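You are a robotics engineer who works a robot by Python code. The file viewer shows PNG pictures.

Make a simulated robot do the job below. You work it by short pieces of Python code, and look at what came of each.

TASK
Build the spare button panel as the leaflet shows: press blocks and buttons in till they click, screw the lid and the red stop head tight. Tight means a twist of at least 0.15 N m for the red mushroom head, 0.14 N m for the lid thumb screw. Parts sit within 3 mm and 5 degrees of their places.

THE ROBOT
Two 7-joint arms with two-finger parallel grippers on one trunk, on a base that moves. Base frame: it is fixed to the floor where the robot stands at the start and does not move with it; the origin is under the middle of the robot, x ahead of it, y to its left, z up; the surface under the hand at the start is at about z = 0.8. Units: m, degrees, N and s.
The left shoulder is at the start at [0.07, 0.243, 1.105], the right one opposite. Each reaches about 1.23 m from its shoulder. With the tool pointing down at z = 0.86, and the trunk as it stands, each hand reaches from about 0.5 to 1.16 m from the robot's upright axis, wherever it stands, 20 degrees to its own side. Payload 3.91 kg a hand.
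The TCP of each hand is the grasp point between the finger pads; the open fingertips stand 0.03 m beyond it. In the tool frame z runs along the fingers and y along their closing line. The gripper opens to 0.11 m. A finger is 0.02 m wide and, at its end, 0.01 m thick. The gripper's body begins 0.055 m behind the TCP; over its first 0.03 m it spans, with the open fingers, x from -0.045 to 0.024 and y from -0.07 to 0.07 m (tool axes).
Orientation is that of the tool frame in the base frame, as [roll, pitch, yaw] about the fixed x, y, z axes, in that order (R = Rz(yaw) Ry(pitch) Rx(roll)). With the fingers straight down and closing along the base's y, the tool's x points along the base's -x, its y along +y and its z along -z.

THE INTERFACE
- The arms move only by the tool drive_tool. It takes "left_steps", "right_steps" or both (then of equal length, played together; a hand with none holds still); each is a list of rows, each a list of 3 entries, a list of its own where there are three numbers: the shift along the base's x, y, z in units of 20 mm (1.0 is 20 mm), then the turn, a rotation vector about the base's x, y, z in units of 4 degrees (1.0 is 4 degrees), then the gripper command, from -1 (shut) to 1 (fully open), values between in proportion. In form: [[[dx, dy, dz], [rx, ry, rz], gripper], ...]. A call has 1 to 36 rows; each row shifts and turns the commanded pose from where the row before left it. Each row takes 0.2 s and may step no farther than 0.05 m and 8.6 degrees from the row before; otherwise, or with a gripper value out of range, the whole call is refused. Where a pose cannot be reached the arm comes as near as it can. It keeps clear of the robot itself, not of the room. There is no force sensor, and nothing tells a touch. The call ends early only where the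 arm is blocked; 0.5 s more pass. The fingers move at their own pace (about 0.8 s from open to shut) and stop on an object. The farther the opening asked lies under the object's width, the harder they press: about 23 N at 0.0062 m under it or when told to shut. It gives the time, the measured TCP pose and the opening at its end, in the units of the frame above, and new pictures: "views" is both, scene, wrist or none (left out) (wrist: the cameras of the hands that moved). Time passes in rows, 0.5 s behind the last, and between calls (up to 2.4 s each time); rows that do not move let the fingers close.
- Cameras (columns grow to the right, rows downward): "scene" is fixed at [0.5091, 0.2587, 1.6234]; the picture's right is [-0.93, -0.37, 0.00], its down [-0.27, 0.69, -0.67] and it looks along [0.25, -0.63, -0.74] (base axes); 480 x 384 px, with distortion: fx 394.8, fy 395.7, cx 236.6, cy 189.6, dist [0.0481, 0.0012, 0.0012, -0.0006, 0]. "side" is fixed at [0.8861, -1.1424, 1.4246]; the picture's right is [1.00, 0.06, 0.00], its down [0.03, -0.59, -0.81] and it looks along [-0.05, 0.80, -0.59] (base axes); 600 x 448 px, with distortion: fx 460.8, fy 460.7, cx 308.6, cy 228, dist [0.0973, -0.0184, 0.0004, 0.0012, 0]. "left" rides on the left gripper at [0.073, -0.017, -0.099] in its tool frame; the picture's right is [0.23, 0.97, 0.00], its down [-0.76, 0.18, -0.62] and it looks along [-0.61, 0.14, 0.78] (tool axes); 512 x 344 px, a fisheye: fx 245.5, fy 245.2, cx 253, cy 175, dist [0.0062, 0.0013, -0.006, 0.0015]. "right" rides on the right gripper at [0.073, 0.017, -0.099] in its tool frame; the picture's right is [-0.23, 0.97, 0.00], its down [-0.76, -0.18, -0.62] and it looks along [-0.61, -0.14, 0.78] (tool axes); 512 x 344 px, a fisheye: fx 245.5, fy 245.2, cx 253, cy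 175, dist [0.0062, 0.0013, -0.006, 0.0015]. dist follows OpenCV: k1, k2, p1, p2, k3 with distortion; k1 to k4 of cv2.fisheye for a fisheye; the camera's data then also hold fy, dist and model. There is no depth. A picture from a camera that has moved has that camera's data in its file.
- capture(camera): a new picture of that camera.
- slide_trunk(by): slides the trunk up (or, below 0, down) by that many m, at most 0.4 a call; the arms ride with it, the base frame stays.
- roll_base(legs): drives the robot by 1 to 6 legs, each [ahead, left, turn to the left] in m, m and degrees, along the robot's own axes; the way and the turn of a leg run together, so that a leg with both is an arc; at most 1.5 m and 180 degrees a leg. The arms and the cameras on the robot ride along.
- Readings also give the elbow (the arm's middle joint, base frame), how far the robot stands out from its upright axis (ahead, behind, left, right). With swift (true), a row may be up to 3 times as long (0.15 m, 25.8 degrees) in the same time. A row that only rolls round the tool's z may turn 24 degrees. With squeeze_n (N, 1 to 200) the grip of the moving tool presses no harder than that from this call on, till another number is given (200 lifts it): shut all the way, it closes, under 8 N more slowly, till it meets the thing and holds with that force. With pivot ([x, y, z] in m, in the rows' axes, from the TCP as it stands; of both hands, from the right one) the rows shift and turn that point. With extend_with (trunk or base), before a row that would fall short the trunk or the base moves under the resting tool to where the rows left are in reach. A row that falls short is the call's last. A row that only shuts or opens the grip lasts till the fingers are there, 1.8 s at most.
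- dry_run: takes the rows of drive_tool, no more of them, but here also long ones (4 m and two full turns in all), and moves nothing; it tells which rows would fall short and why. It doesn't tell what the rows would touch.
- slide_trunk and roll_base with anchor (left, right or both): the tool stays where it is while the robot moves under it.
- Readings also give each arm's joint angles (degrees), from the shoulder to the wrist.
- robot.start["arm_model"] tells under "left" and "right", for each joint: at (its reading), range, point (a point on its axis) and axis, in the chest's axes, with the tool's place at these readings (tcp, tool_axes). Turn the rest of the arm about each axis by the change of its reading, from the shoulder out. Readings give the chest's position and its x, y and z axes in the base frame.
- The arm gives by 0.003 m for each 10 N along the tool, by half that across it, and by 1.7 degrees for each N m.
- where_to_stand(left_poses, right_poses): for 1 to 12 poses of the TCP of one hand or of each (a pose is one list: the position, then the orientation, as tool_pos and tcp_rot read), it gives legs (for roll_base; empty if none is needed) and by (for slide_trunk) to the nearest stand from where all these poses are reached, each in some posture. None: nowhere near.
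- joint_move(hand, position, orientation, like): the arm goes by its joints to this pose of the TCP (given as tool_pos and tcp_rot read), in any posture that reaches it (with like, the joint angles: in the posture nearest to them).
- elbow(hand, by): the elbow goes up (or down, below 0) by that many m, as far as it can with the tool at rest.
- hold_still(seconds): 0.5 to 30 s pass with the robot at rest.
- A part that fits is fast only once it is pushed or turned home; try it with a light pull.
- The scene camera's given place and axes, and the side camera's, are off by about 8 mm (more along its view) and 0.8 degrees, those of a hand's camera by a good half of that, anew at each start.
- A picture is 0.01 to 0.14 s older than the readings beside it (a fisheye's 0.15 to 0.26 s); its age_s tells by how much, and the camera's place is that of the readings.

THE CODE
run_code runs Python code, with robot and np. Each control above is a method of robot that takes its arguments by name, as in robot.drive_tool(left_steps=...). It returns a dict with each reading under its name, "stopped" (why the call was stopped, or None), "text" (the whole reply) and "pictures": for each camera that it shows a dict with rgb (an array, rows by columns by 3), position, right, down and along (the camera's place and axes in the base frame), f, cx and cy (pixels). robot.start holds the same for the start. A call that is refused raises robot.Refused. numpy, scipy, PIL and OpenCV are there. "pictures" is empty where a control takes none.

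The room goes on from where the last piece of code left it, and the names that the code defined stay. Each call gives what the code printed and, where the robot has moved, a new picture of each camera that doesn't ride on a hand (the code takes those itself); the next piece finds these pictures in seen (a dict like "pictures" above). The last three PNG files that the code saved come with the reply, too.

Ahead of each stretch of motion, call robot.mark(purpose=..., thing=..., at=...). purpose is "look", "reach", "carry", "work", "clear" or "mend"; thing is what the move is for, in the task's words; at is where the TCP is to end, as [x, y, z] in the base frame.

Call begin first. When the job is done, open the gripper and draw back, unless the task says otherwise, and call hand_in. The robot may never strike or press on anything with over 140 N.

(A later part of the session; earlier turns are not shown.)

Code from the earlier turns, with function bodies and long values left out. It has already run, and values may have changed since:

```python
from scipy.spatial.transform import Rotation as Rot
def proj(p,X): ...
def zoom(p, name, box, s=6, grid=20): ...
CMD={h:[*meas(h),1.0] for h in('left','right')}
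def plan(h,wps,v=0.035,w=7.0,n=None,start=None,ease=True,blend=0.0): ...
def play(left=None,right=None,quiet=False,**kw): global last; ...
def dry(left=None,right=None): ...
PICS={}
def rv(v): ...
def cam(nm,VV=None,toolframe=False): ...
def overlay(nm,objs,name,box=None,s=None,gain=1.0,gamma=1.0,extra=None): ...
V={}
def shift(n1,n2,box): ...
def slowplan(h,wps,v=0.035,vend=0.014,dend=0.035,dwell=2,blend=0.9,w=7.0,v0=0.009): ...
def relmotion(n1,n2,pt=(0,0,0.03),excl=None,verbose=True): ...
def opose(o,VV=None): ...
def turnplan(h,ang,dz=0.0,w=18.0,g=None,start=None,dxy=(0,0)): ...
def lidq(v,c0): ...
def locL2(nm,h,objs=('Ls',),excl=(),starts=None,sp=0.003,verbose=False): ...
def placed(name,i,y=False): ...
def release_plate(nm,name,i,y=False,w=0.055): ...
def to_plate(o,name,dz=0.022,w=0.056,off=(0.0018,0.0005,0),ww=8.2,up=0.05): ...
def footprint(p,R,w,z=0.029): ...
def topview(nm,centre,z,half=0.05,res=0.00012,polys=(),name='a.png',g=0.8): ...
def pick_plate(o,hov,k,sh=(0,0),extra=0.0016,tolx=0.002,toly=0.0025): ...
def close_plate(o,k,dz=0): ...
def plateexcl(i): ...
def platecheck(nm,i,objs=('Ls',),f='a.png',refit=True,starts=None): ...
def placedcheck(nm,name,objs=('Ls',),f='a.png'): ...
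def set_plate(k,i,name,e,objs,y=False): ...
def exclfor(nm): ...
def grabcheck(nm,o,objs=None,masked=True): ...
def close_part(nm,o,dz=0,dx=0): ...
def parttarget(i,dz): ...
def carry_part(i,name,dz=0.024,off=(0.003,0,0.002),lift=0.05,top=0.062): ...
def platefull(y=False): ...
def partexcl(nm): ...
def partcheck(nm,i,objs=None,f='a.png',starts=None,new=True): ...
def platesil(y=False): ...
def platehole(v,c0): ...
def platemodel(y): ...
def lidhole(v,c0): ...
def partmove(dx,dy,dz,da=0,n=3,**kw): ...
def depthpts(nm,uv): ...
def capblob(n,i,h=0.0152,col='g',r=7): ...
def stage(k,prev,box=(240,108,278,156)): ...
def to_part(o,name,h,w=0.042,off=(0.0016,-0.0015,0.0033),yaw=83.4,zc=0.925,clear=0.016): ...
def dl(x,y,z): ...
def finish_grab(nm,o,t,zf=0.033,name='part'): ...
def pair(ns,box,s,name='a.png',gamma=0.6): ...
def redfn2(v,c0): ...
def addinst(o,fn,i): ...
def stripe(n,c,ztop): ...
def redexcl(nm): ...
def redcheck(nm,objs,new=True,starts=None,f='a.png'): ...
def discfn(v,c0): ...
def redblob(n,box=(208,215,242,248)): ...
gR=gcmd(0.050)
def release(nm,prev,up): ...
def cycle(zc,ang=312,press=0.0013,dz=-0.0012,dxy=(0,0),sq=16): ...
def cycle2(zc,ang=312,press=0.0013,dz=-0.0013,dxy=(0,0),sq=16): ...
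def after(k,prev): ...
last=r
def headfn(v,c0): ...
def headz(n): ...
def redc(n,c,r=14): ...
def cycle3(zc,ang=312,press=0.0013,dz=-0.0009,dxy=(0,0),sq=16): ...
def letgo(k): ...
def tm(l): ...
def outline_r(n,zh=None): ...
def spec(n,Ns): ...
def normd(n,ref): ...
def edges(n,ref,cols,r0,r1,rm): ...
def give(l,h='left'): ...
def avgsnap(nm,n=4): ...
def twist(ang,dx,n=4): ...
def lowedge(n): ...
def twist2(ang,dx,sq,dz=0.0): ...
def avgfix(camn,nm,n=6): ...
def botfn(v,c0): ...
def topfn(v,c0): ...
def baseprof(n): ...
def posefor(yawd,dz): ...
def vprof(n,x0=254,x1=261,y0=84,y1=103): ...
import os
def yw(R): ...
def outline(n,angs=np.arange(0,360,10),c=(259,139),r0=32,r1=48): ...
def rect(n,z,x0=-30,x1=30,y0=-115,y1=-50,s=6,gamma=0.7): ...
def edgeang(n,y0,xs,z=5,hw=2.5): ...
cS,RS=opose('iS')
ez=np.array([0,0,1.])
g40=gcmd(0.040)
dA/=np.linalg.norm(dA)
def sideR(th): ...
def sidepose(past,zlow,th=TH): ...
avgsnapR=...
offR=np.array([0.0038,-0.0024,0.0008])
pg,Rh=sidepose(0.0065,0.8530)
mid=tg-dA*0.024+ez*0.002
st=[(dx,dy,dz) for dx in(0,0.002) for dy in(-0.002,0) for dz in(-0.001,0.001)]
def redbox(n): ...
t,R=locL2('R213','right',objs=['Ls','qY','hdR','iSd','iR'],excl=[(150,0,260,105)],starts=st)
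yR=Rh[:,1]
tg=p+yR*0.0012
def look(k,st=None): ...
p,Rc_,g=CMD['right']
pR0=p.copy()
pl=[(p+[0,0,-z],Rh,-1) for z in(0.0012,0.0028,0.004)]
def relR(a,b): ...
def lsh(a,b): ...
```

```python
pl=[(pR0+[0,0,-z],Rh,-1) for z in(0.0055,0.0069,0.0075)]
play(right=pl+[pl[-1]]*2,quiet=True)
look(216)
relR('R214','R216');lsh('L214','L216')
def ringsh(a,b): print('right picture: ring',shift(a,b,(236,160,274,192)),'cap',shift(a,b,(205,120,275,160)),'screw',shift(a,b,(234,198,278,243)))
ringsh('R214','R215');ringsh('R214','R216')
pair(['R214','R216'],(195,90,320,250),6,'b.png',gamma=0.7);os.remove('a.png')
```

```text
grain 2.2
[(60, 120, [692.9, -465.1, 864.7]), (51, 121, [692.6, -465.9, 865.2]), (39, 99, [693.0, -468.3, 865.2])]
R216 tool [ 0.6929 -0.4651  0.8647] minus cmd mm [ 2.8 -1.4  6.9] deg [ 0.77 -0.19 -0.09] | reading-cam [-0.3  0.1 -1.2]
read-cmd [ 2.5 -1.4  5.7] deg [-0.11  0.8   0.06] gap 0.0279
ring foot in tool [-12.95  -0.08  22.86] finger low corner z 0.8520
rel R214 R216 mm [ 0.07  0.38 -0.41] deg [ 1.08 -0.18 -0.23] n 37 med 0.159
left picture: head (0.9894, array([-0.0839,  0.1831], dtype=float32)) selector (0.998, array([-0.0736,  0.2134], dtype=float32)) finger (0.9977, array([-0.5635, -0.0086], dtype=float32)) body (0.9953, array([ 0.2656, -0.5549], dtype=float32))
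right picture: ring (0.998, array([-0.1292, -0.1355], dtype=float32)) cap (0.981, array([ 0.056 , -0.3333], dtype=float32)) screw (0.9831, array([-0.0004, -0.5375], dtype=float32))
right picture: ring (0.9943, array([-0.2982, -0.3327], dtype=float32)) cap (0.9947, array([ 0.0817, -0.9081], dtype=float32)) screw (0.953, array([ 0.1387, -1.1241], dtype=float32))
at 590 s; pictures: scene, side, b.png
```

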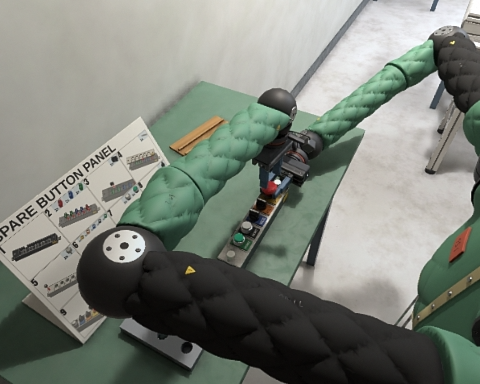

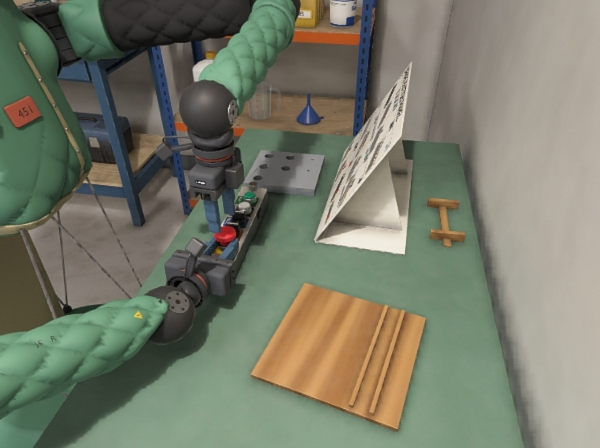

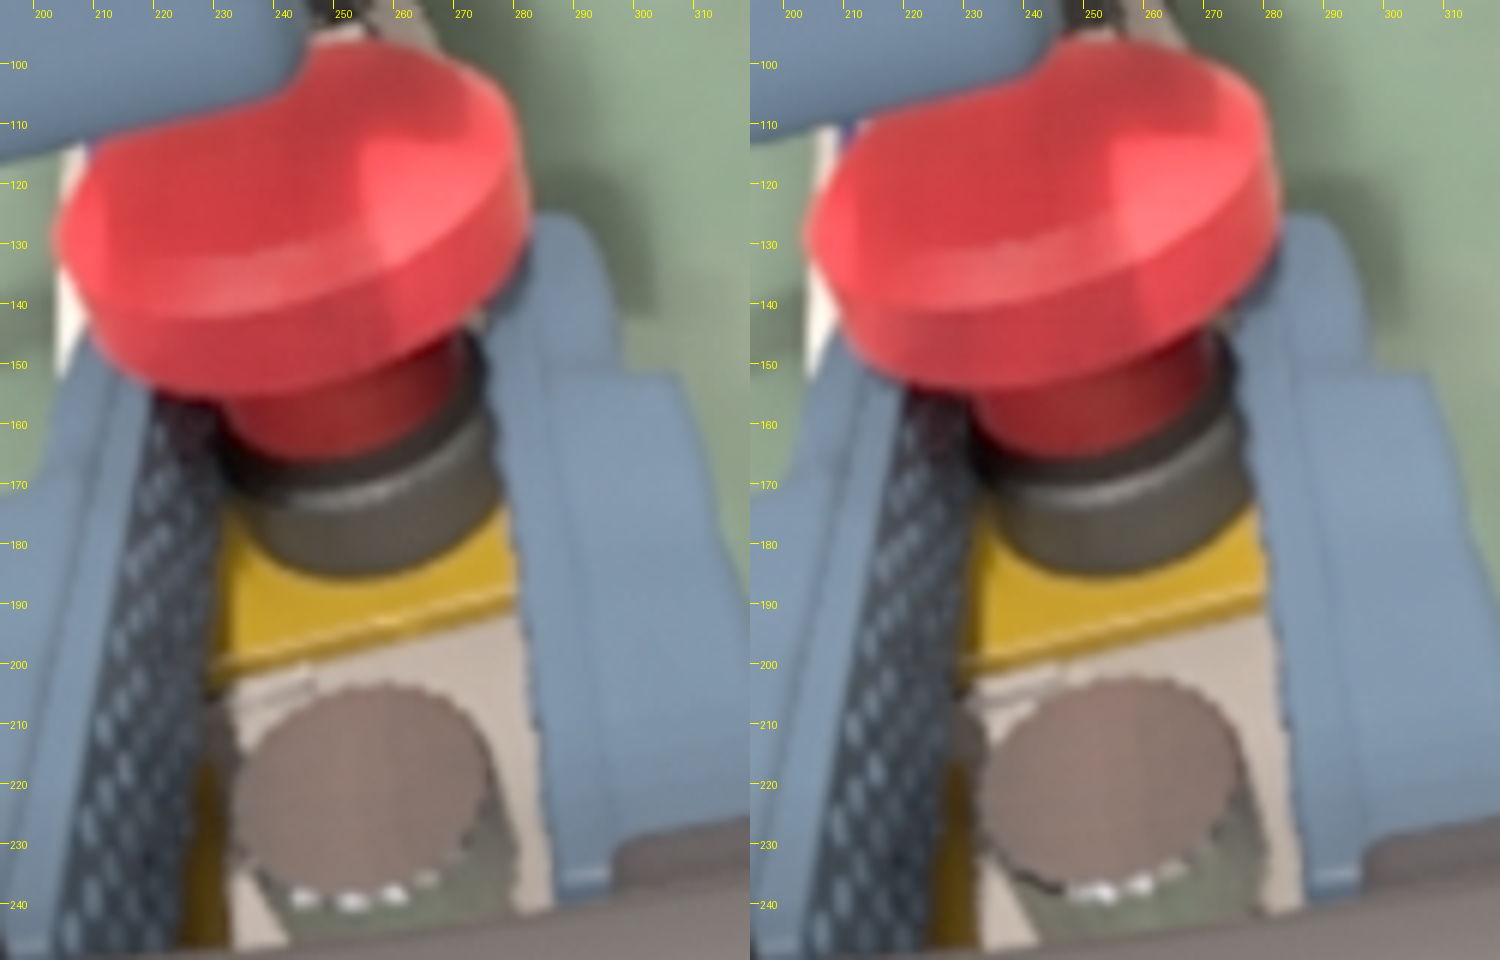

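```python
pl=[(pR0+[0,0,-z],Rh,-1) for z in(0.0088,0.01,0.0105)]
play(right=pl+[pl[-1]]*2,quiet=True)
look(217)
relR('R214','R217');lsh('L214','L217');ringsh('R214','R217')
pair(['R214','R217'],(195,90,320,250),6,'b.png',gamma=0.7);os.remove('a.png')
```

```text
grain 6.85
[(46, 115, [692.9, -465.8, 862.5]), (42, 114, [692.4, -466.1, 862.7]), (36, 109, [692.2, -463.1, 857.7])]
R217 tool [ 0.6929 -0.4658  0.8625] minus cmd mm [ 2.8 -2.1  7.7] deg [ 1.05 -0.27  0.02] | reading-cam [-0.2  0.7 -0.5]
read-cmd [ 2.6 -1.5  7.2] deg [0.09 1.2  0.06] gap 0.0279
ring foot in tool [-10.82  -0.18  23.26] finger low corner z 0.8500
rel R214 R217 mm [ 0.01 -0.19 -1.84] deg [ 1.42 -0.12 -0.23] n 31 med 0.207
left picture: head (0.9694, array([0.1612, 0.2709], dtype=float32)) selector (0.9952, array([0.0061, 0.3959], dtype=float32)) finger (0.9878, array([-0.9229,  0.1508], dtype=float32)) body (0.99, array([ 1.9591, -1.5881], dtype=float32))
right picture: ring (0.9872, array([-1.9608, -3.4162], dtype=float32)) cap (0.9121, array([-0.7588, -4.4848], dtype=float32)) screw (0.9205, array([-1.7061, -5.0814], dtype=float32))
at 591 s; pictures: scene, side, b.png
```

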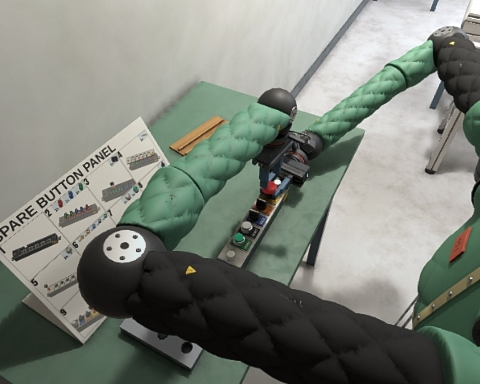

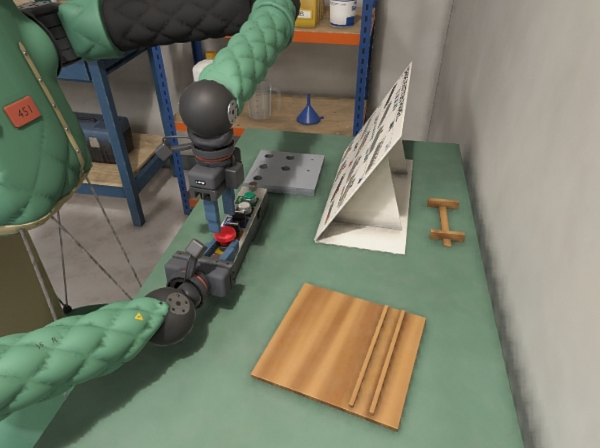

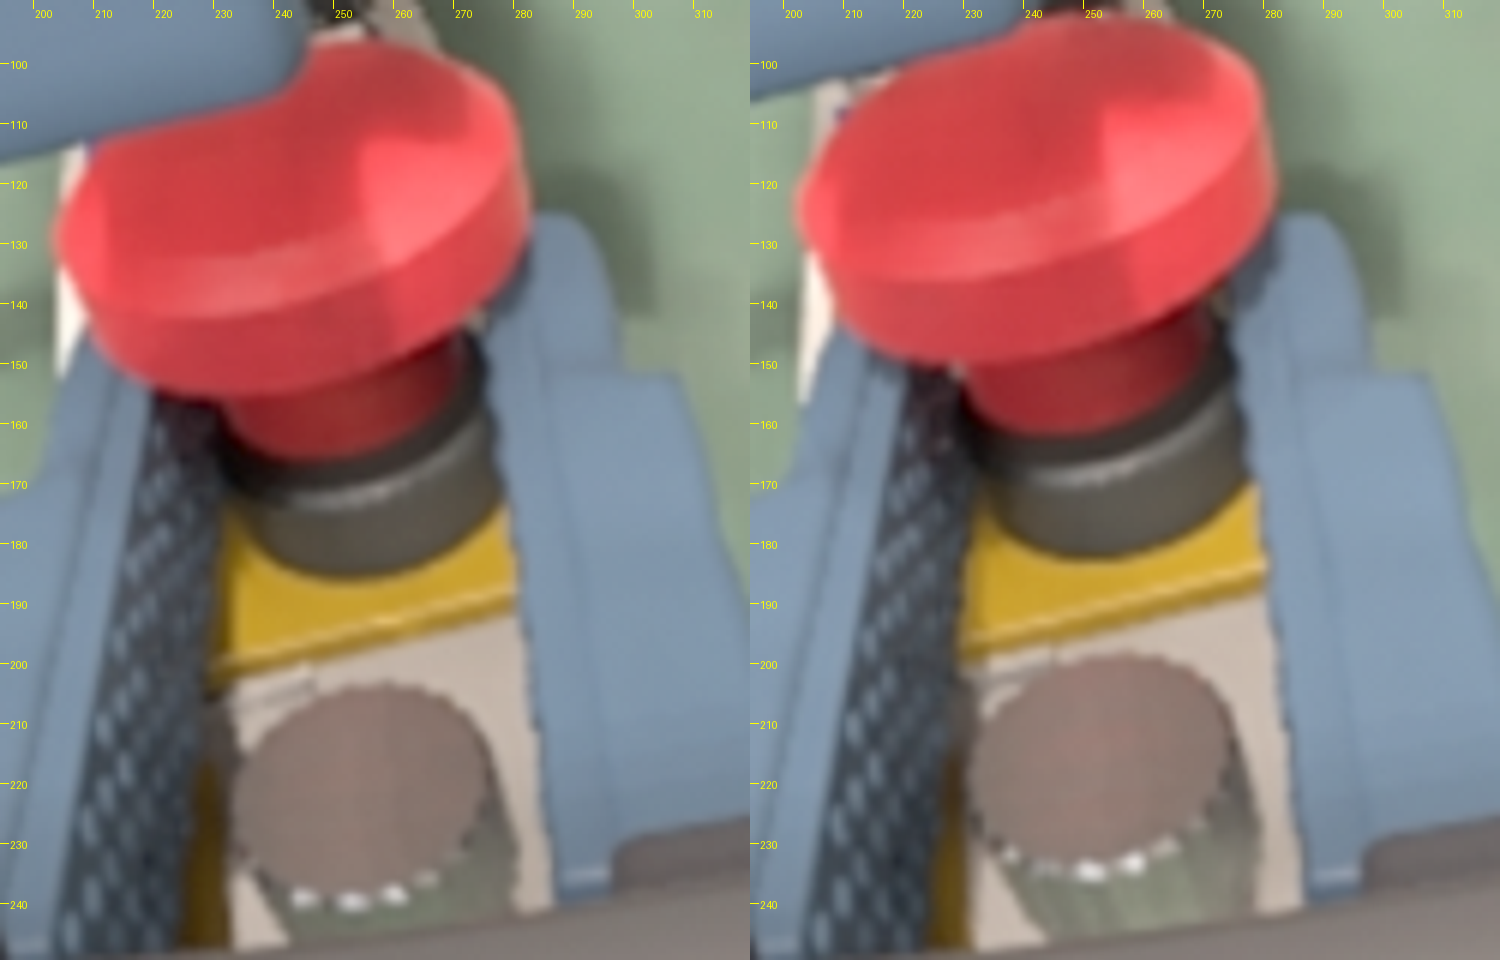

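```python
robot.mark(purpose='work',thing='stop base',at=[0.693,-0.4651,0.866])
pl=[(pR0+[0,0,-z],Rh,-1) for z in(0.0085,0.0055,0.0035)]
play(right=pl,quiet=True)
pl=[(pR0+[0,0,z],Rh,-1) for z in(-0.0035,-0.0035,-0.0025,-0.001,0.0005,0.0015,0.002)]
play(right=pl+[pl[-1]]*2,quiet=True,squeeze_n=3.5)
look(218)
relR('R217','R218');lsh('L214','L218');lsh('L217','L218');ringsh('R214','R218');ringsh('R217','R218')
pair(['R217','R218'],(195,90,320,250),6,'b.png',gamma=0.7);os.remove('a.png')
```

```text
grain 2.96
[(54, 114, [692.5, -466.7, 867.9]), (53, 112, [692.9, -465.7, 867.1]), (53, 112, [692.9, -465.7, 867.1])]
R218 tool [ 0.6925 -0.4667  0.8679] minus cmd mm [ 2.4 -3.   0.6] deg [-0.31  0.37 -0.18] | reading-cam [-0.1  0.4 -1.7]
read-cmd [ 2.3 -2.7 -1.1] deg [-0.09 -0.39  0.29] gap 0.0285
ring foot in tool [-15.42   0.02  25.1 ] finger low corner z 0.8546
rel R217 R218 mm [-0.36 -1.    2.04] deg [-1.46 -0.24  0.11] n 38 med 0.295
left picture: head (0.9809, array([ 0.2353, -0.21  ], dtype=float32)) selector (0.9977, array([ 0.1695, -0.1267], dtype=float32)) finger (0.9547, array([ 0.2472, -0.369 ], dtype=float32)) body (0.989, array([-1.757 ,  0.6201], dtype=float32))
left picture: head (0.9747, array([ 0.285 , -0.6047], dtype=float32)) selector (0.9973, array([ 0.1474, -0.5085], dtype=float32)) finger (0.9827, array([ 0.8777, -0.6094], dtype=float32)) body (0.9697, array([-3.7397,  2.1524], dtype=float32))
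right picture: ring (0.9893, array([1.2236, 1.025 ], dtype=float32)) cap (0.9457, array([0.3299, 1.6977], dtype=float32)) screw (0.9505, array([1.1566, 1.1591], dtype=float32))
right picture: ring (0.944, array([3.3111, 4.2839], dtype=float32)) cap (0.8717, array([2.0245, 7.2063], dtype=float32)) screw (0.8222, array([3.2311, 6.4227], dtype=float32))
at 594 s; pictures: scene, side, b.png
```

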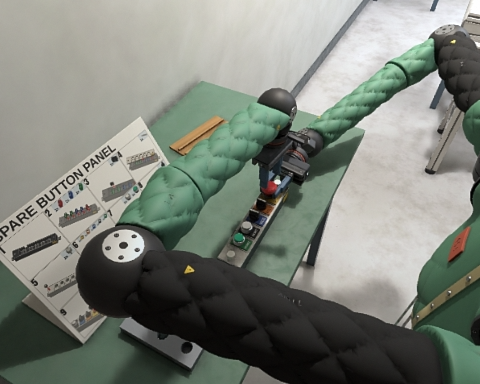

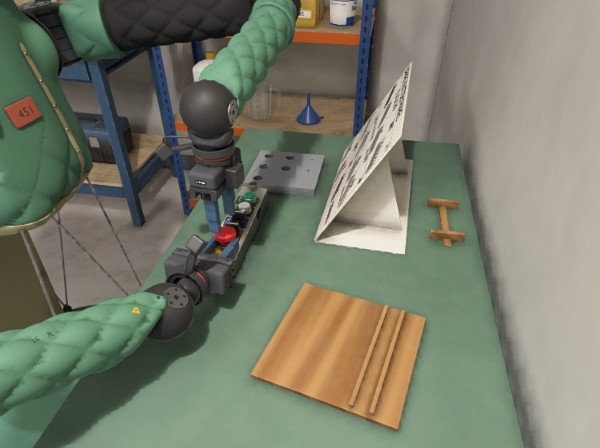

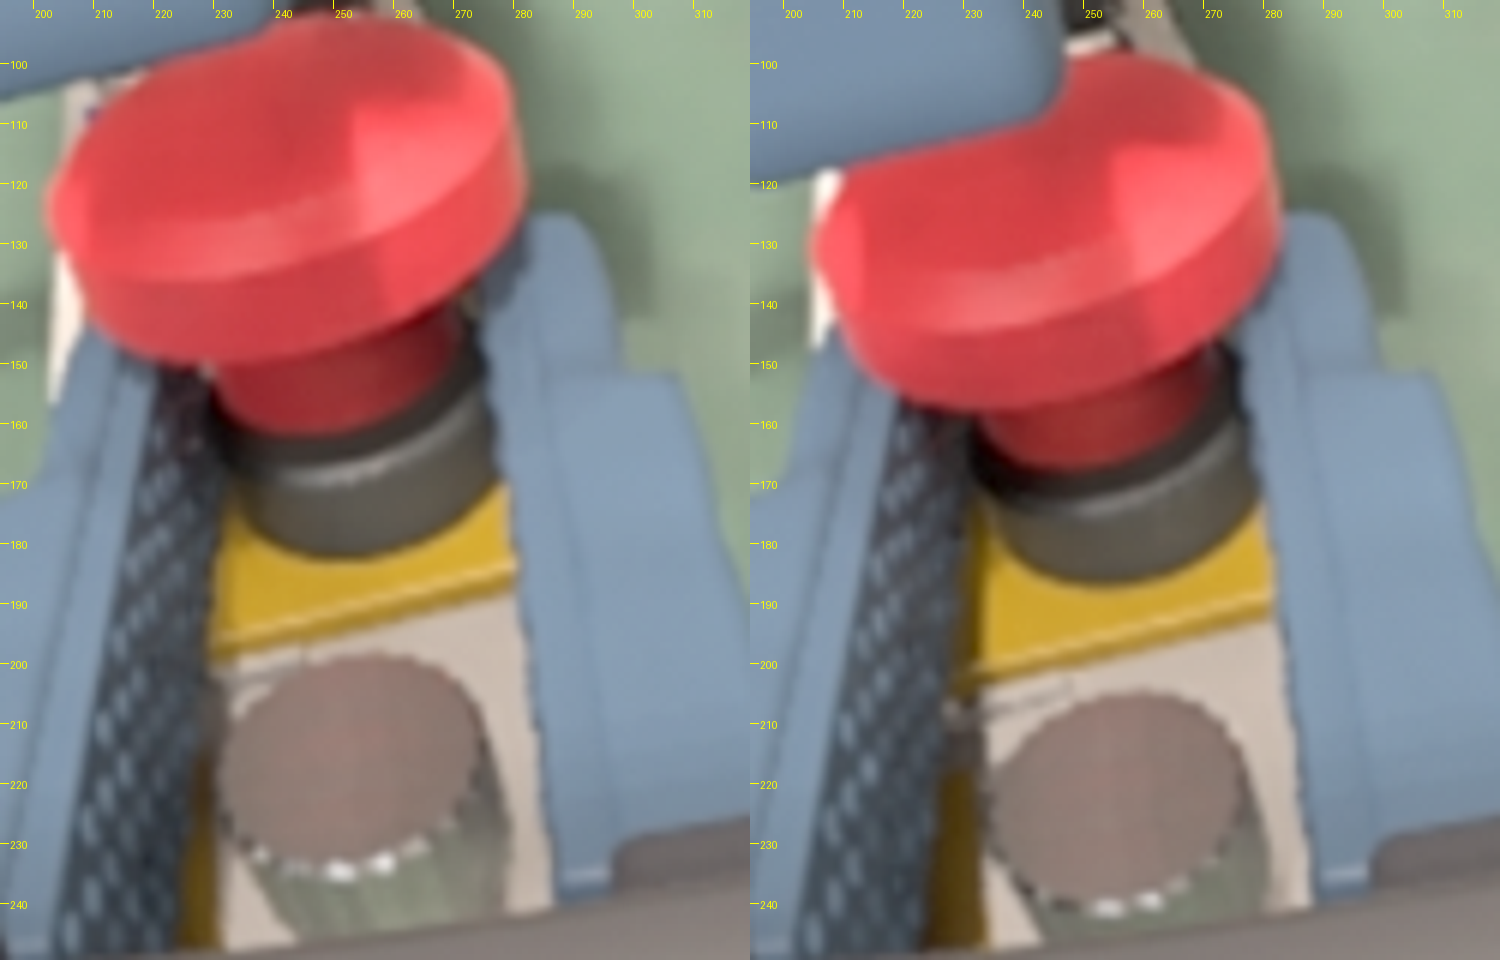

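```python
p,Rc_,g=CMD['right'];back=p-dA*0.048+ez*0.002
robot.mark(purpose='clear',thing='stop base',at=[float(x) for x in back+offR])
plR=[(p,Rh,g40)]+plan('right',[(back,Rh,g40)],n=7,start=(p,Rh,g40))
play(right=plR[:1],quiet=True,squeeze_n=200)
pL,RL_,gL=CMD['left'];tg=np.array([0.6978,-0.4420,0.9050])
robot.mark(purpose='reach',thing='red mushroom head',at=[0.6978,-0.4441,0.9035])
ang=234+13.6
tp=turnplan('left',ang,dz=0,w=19.0);n=len(tp)
s=np.clip((np.arange(1,n+1)-4)/(n-4),0,1);s=s*s*(3-2*s)
plL=[(pL+(tg-pL)*np.array([min(1,(i+1)/5),min(1,(i+1)/5),s[i]]),tp[i][1],gR) for i in range(n)]
plL+=[plL[-1]]*2
r=dry(left=plL,right=plR[1:]+[plR[-1]]*(len(plL)-len(plR)+1))
if 'every row is in reach' in r['text']:
    play(left=plL,right=plR[1:])
    avgsnap('L219',4);avgsnapR('R219');avgfix('side','sd219',3)
    V['Ah.z']
    t,R=locL2('L219','left',objs=['Ls','qO','qY','i4d','hdR','iR'],excl=[],starts=[(0,-0.002,0),(0,-0.002,-0.0015),(0,0,0),(-0.001,-0.001,-0.001)])
    print('head foot in tool',np.round((opose('iR')[0]-t)@R*1e3,2))
    overlay('L219',['Ls','qY','hdR','iR','qO','i4d'],'a.png',(150,0,350,200),5.5,gamma=0.8)
    zoom(np.clip(255*(PICS['R219']['f32']/255)**0.7,0,255),'b.png',(170,0,330,200),5.5,10)
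```

```text
every row is in reach
Traceback (most recent call last):
  File "code322", line 15, in <module>
    play(left=plL,right=plR[1:])
    ~~~~^^^^^^^^^^^^^^^^^^^^^^^^
  File "code4", line 63, in play
    r=robot.drive_tool(**a,**kw); last=r
Refused: row 6 steps farther than a row can; nothing moved
at 595 s; pictures: scene, side
```

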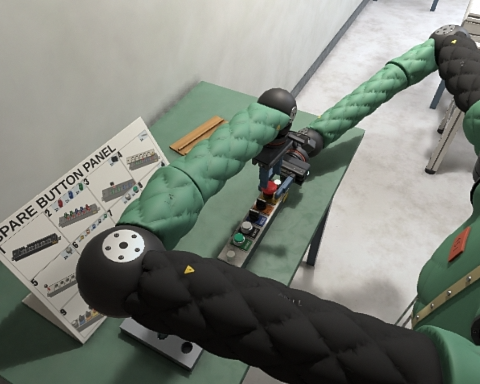

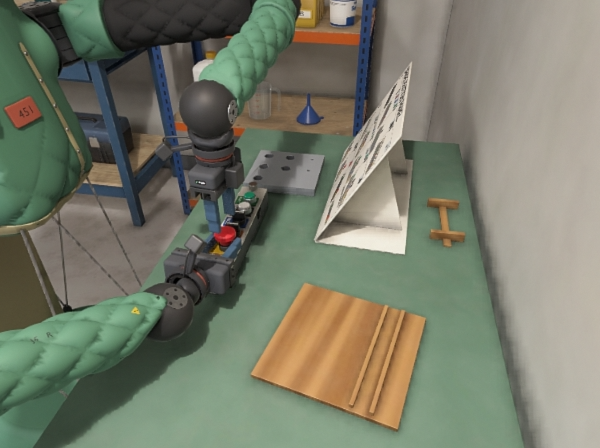

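```python
pL,RL_,gL=CMD['left']
steps=[9]+[19.5]*10+[12];slow=[8.2,8,7,5,2.4,1.0];steps[1]+=ang-sum(steps)-sum(slow);print(steps,sum(steps)+sum(slow))
A=np.cumsum(steps+slow);s=np.r_[np.zeros(len(steps)),0.12,0.35,0.6,0.82,0.95,1.0]
plL=[(pL+(tg-pL)*np.array([min(1,2*k),min(1,2*k),k]),RL_@rv([0,0,-a]),gR) for a,k in zip(A,s)];plL+=[plL[-1]]*2
robot.mark(purpose='reach',thing='red mushroom head',at=[0.6978,-0.4441,0.9035])
play(left=plL,right=plR[1:])
def lookL(k,st=None):
    avgsnap('L%d'%k,4);avgsnapR('R%d'%k,6);avgfix('side','sd%d'%k,3)
    t,R=locL2('L%d'%k,'left',objs=['Ls','qO','qY','i4d','hdR','iR'],excl=[],starts=st or [(0,-0.002,0),(0,-0.002,-0.0015),(0,0,0),(-0.001,-0.001,-0.001)])
    print('head foot in tool',np.round((opose('iR')[0]-t)@R*1e3,2),'hand minus axis (base)',np.round((t-opose('iR')[0])[:2]*1e3,2))
    overlay('L%d'%k,['Ls','qY','hdR','iR','qO','i4d'],'a.png',(150,0,350,200),5.5,gamma=0.8)
    zoom(np.clip(255*(PICS['R%d'%k]['f32']/255)**0.7,0,255),'b.png',(170,20,330,200),6,10)
lookL(219)
```

```text
[9, 19.499999999999996, 19.5, 19.5, 19.5, 19.5, 19.5, 19.5, 19.5, 19.5, 19.5, 12] 247.6
t 598.8 stopped None
  left [ 0.6979 -0.4429  0.9038] gap 0.0502 err mm [ 0.1 -0.9 -1.2] deg [0.1 0.  0. ] q [ 113.    6. -112.  111.  -74.   64.  152.] elb [0.7138, 0.0159, 1.3049]
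grain 3.52
[(119, 265, [696.4, -443.8, 903.5]), (118, 266, [696.5, -443.7, 903.8]), (111, 264, [696.5, -443.9, 903.4])]
L219 tool [ 0.6964 -0.4438  0.9035] minus cmd mm [-1.4 -1.8 -1.5] deg [ 0.11 -0.01 -0.  ] | reading-cam [1.5 0.9 0.3]
head foot in tool [ 0.54  1.32 40.4 ] hand minus axis (base) [-1.39  0.26]
at 599 s; pictures: scene, side, a.png, b.png
```

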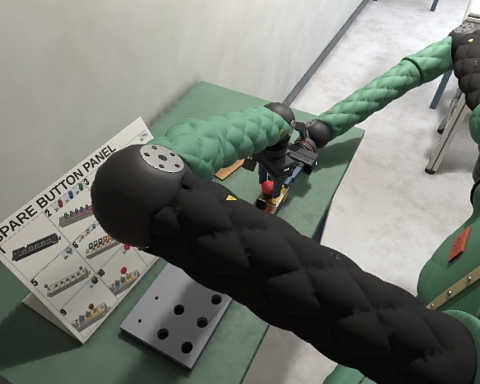

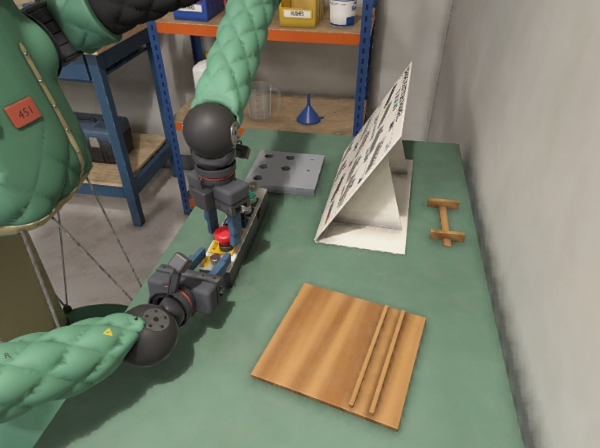

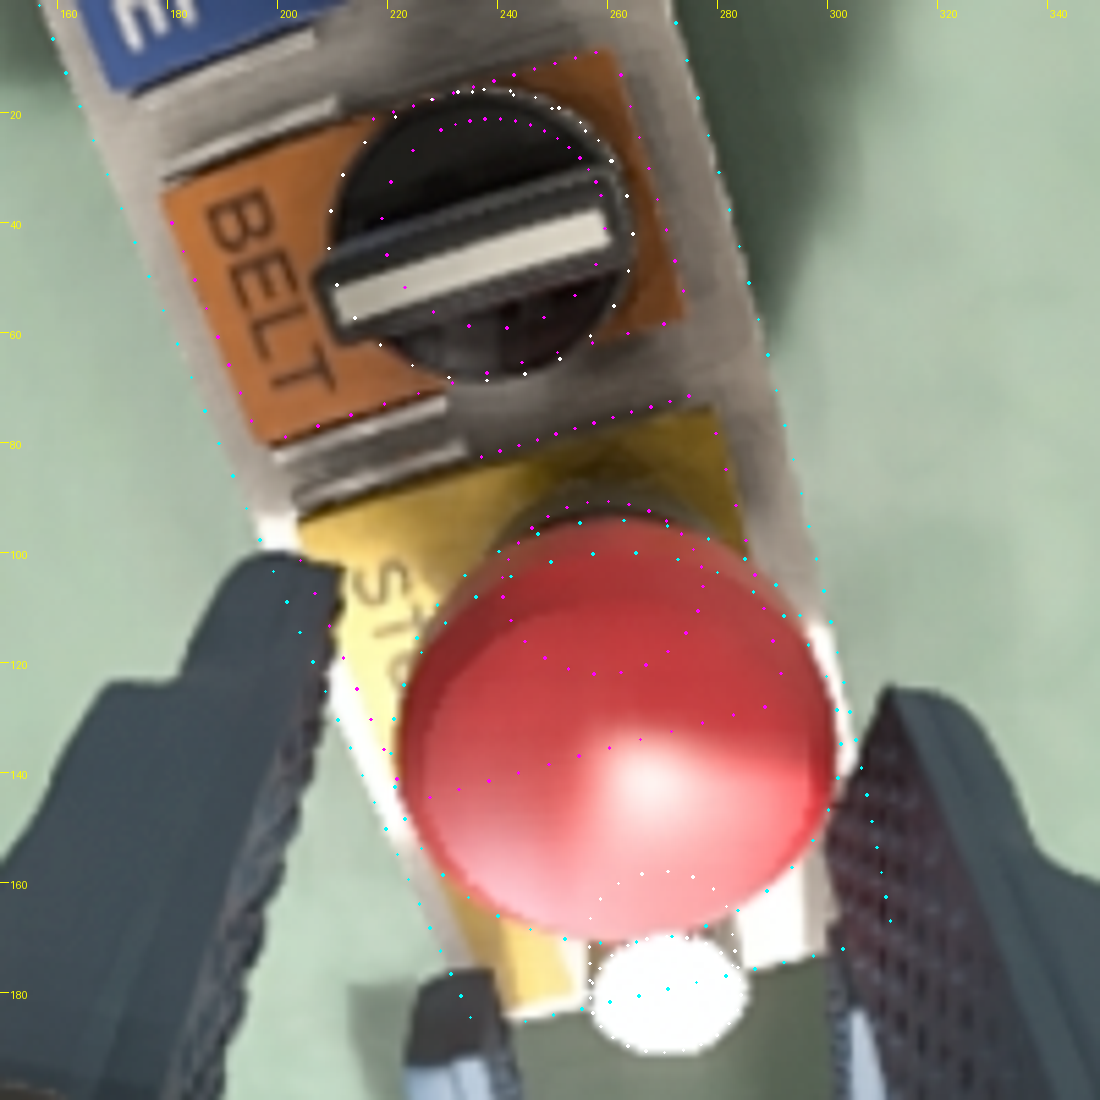

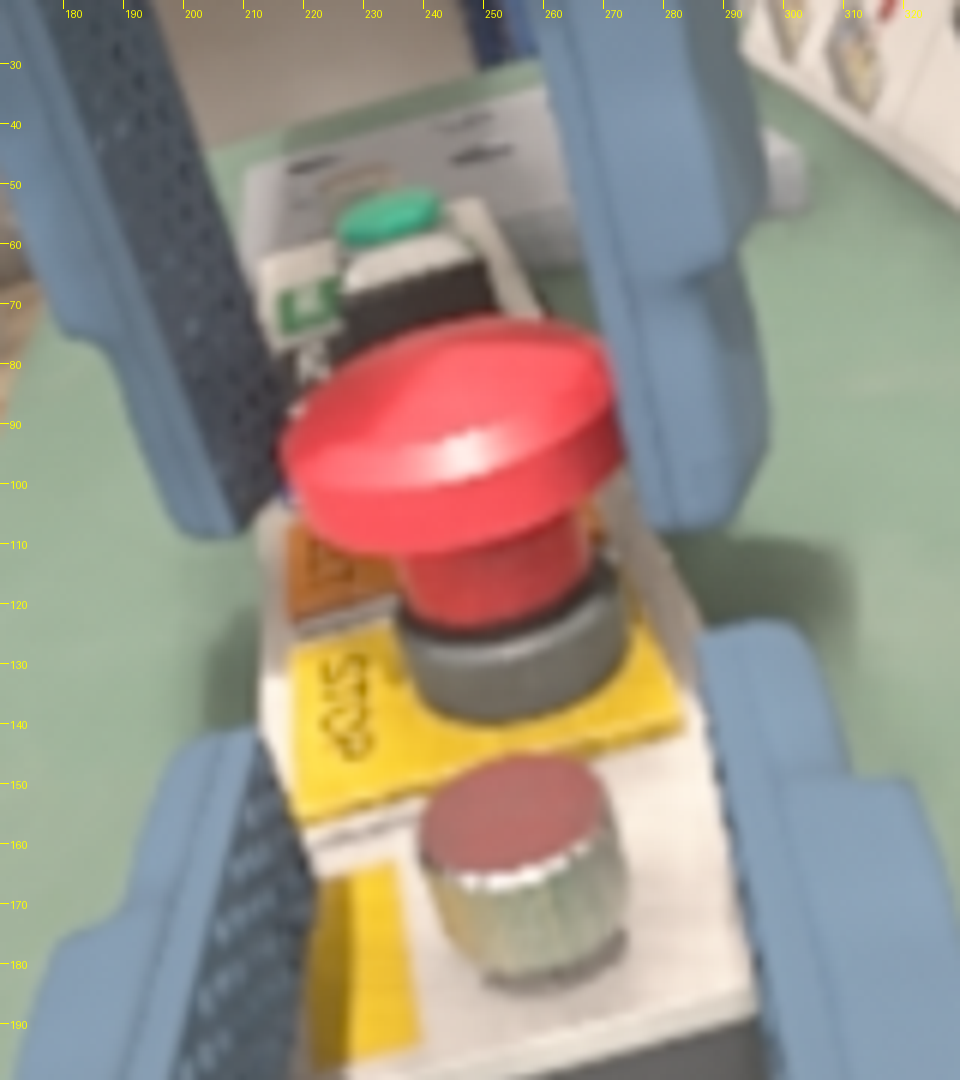

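```python
p,Rc_,g=CMD['left'];tg=p+[0.0012,-0.0002,0]
robot.mark(purpose='work',thing='red mushroom head',at=[0.6978,-0.4441,0.9035])
play(left=[(tg,Rc_,gR),(tg,Rc_,gR),(tg,Rc_,-1),(tg,Rc_,-1),(tg,Rc_,-1)],squeeze_n=10)
lookL(220)
relmotion('L219','L220',excl=[(170,85,330,200)])
def rsh(a,b): print('right picture: cap',shift(a,b,(222,72,266,116)),'neck',shift(a,b,(236,112,266,128)),'ring',shift(a,b,(234,128,278,145)),'plate',shift(a,b,(216,126,284,160)),'screw',shift(a,b,(234,142,280,190)))
rsh('R219','R220');print(lowedge('L220').mean())
```

```text
t 600.7 stopped None
  left [ 0.6984 -0.4427  0.904 ] gap 0.0388 err mm [-0.6 -0.5 -1. ] deg [-0.1  0.1 -0. ] q [ 113.    6. -112.  111.  -74.   64.  152.] elb [0.7105, 0.0197, 1.3061]
grain 2.85
[(102, 249, [697.3, -444.3, 903.3]), (101, 250, [697.3, -444.4, 903.4]), (101, 251, [697.3, -444.4, 903.4])]
L220 tool [ 0.6973 -0.4443  0.9033] minus cmd mm [-1.7 -2.1 -1.7] deg [0.03 0.03 0.  ] | reading-cam [1.1 1.6 0.7]
head foot in tool [ 0.51  0.33 40.24] hand minus axis (base) [-0.55 -0.24]
rel L219 L220 mm [ 1.06 -0.41  0.12] deg [-0.04  0.36 -0.01] n 86 med 0.2
right picture: cap (0.9789, array([-0.1014,  0.145 ], dtype=float32)) neck (0.9807, array([-0.5925, -0.1402], dtype=float32)) ring (0.9542, array([-0.3922, -0.1377], dtype=float32)) plate (0.9816, array([-0.1812, -0.1416], dtype=float32)) screw (0.9835, array([-0.1718, -0.1008], dtype=float32))
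169.67618460285516
at 601 s; pictures: scene, side, a.png, b.png
```

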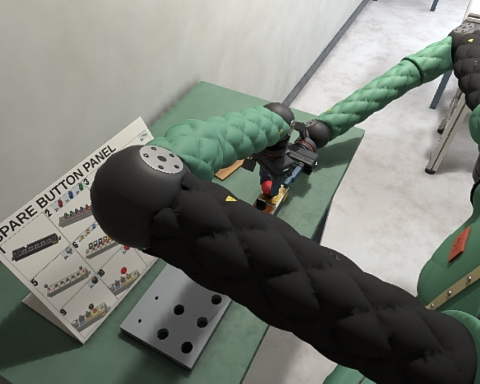

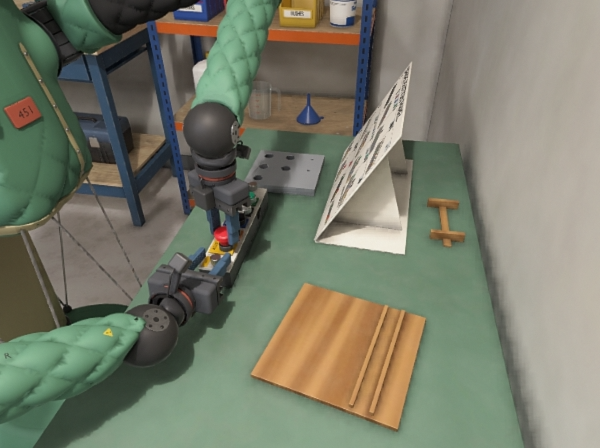

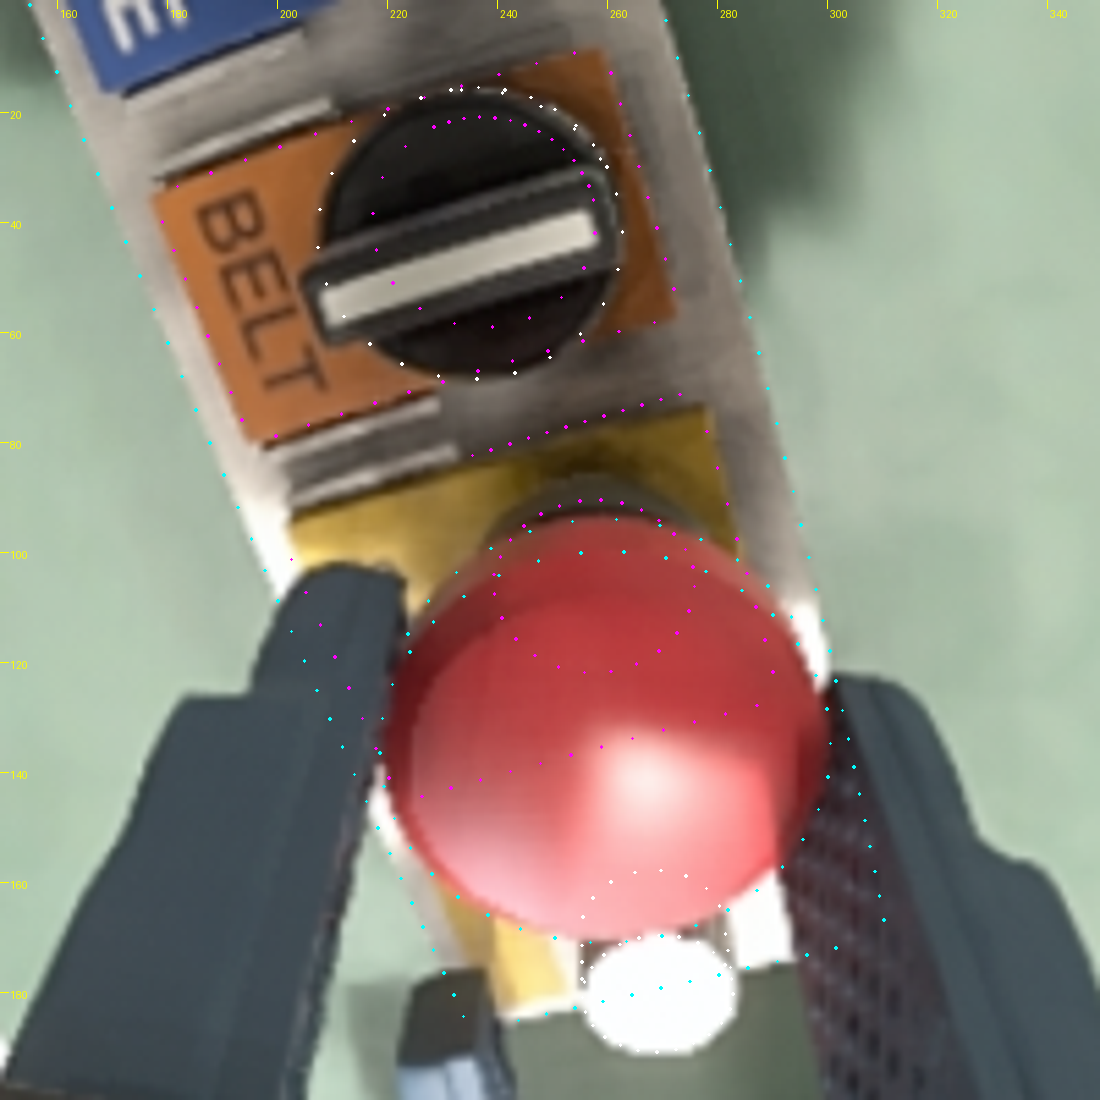

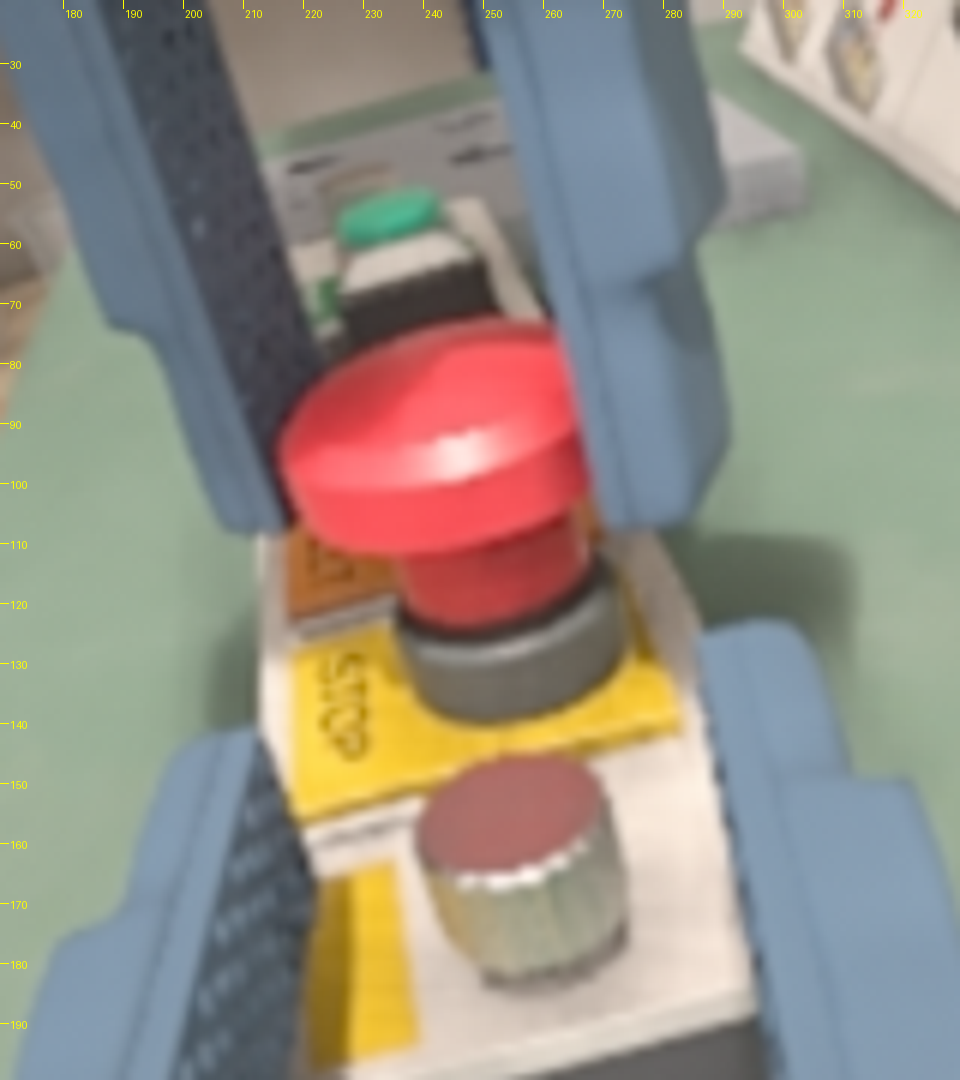

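```python
p,Rc_,g=CMD['left']
robot.mark(purpose='work',thing='red mushroom head',at=[0.6978,-0.4441,0.9025])
d=np.array([0.0002,0.0001,-0.0016])
pl=[(p+d*min(1,0.5+3*k),Rc_@rv([0,0,25*k]),g) for k in(0.05,0.22,0.5,0.78,0.95,1.0)]
play(left=pl+[pl[-1]]*3,squeeze_n=10)
lookL(221)
rsh('R220','R221');print(lowedge('L220').mean(),lowedge('L221').mean())
oa,ob=outline('L220',c=(259,132)),outline('L221',c=(259,132));print(np.round(ob-oa,2))
pair(['L220','L221'],(190,40,330,190),5.5,'c.png')
```

```text
t 602.6 stopped None
  left [ 0.6982 -0.443   0.9037] gap 0.0388 err mm [-1.  -0.9  0.3] deg [0.3 0.1 0.2] q [ 111.    6. -110.  110.  -76.   67.  127.] elb [0.7185, 0.0253, 1.2848]
grain 1.96
[(111, 250, [697.8, -444.5, 903.6]), (110, 252, [697.8, -444.4, 903.6]), (109, 251, [697.9, -444.4, 903.5])]
L221 tool [ 0.6978 -0.4445  0.9036] minus cmd mm [-1.4 -2.4  0.2] deg [ 0.22 -0.02  0.25] | reading-cam [0.4 1.5 0.1]
head foot in tool [ 0.11 -0.2  40.45] hand minus axis (base) [-0.02 -0.39]
right picture: cap (0.8554, array([-1.5945,  0.4327], dtype=float32)) neck (0.7273, array([0.6079, 0.5189], dtype=float32)) ring (0.9224, array([2.0831, 0.1027], dtype=float32)) plate (0.9312, array([0.736 , 0.3867], dtype=float32)) screw (0.9872, array([0.1466, 0.0295], dtype=float32))
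169.67618460285516 170.18983017582775
[-0.72 -0.6  -0.28 -0.08  1.62  2.51 -0.82 -0.04  1.69 -0.29  0.85 -0.15
 -0.1  -0.65 -0.07  0.03  0.26  0.57 -0.78 -0.24 -0.45  1.77  3.42  4.43
 -0.12 -0.03 -0.01 -0.17 -0.02 -0.18 -0.2  -0.48  0.87 -0.84 -0.06 -0.03]
at 603 s; pictures: scene, side, a.png, b.png, c.png
```

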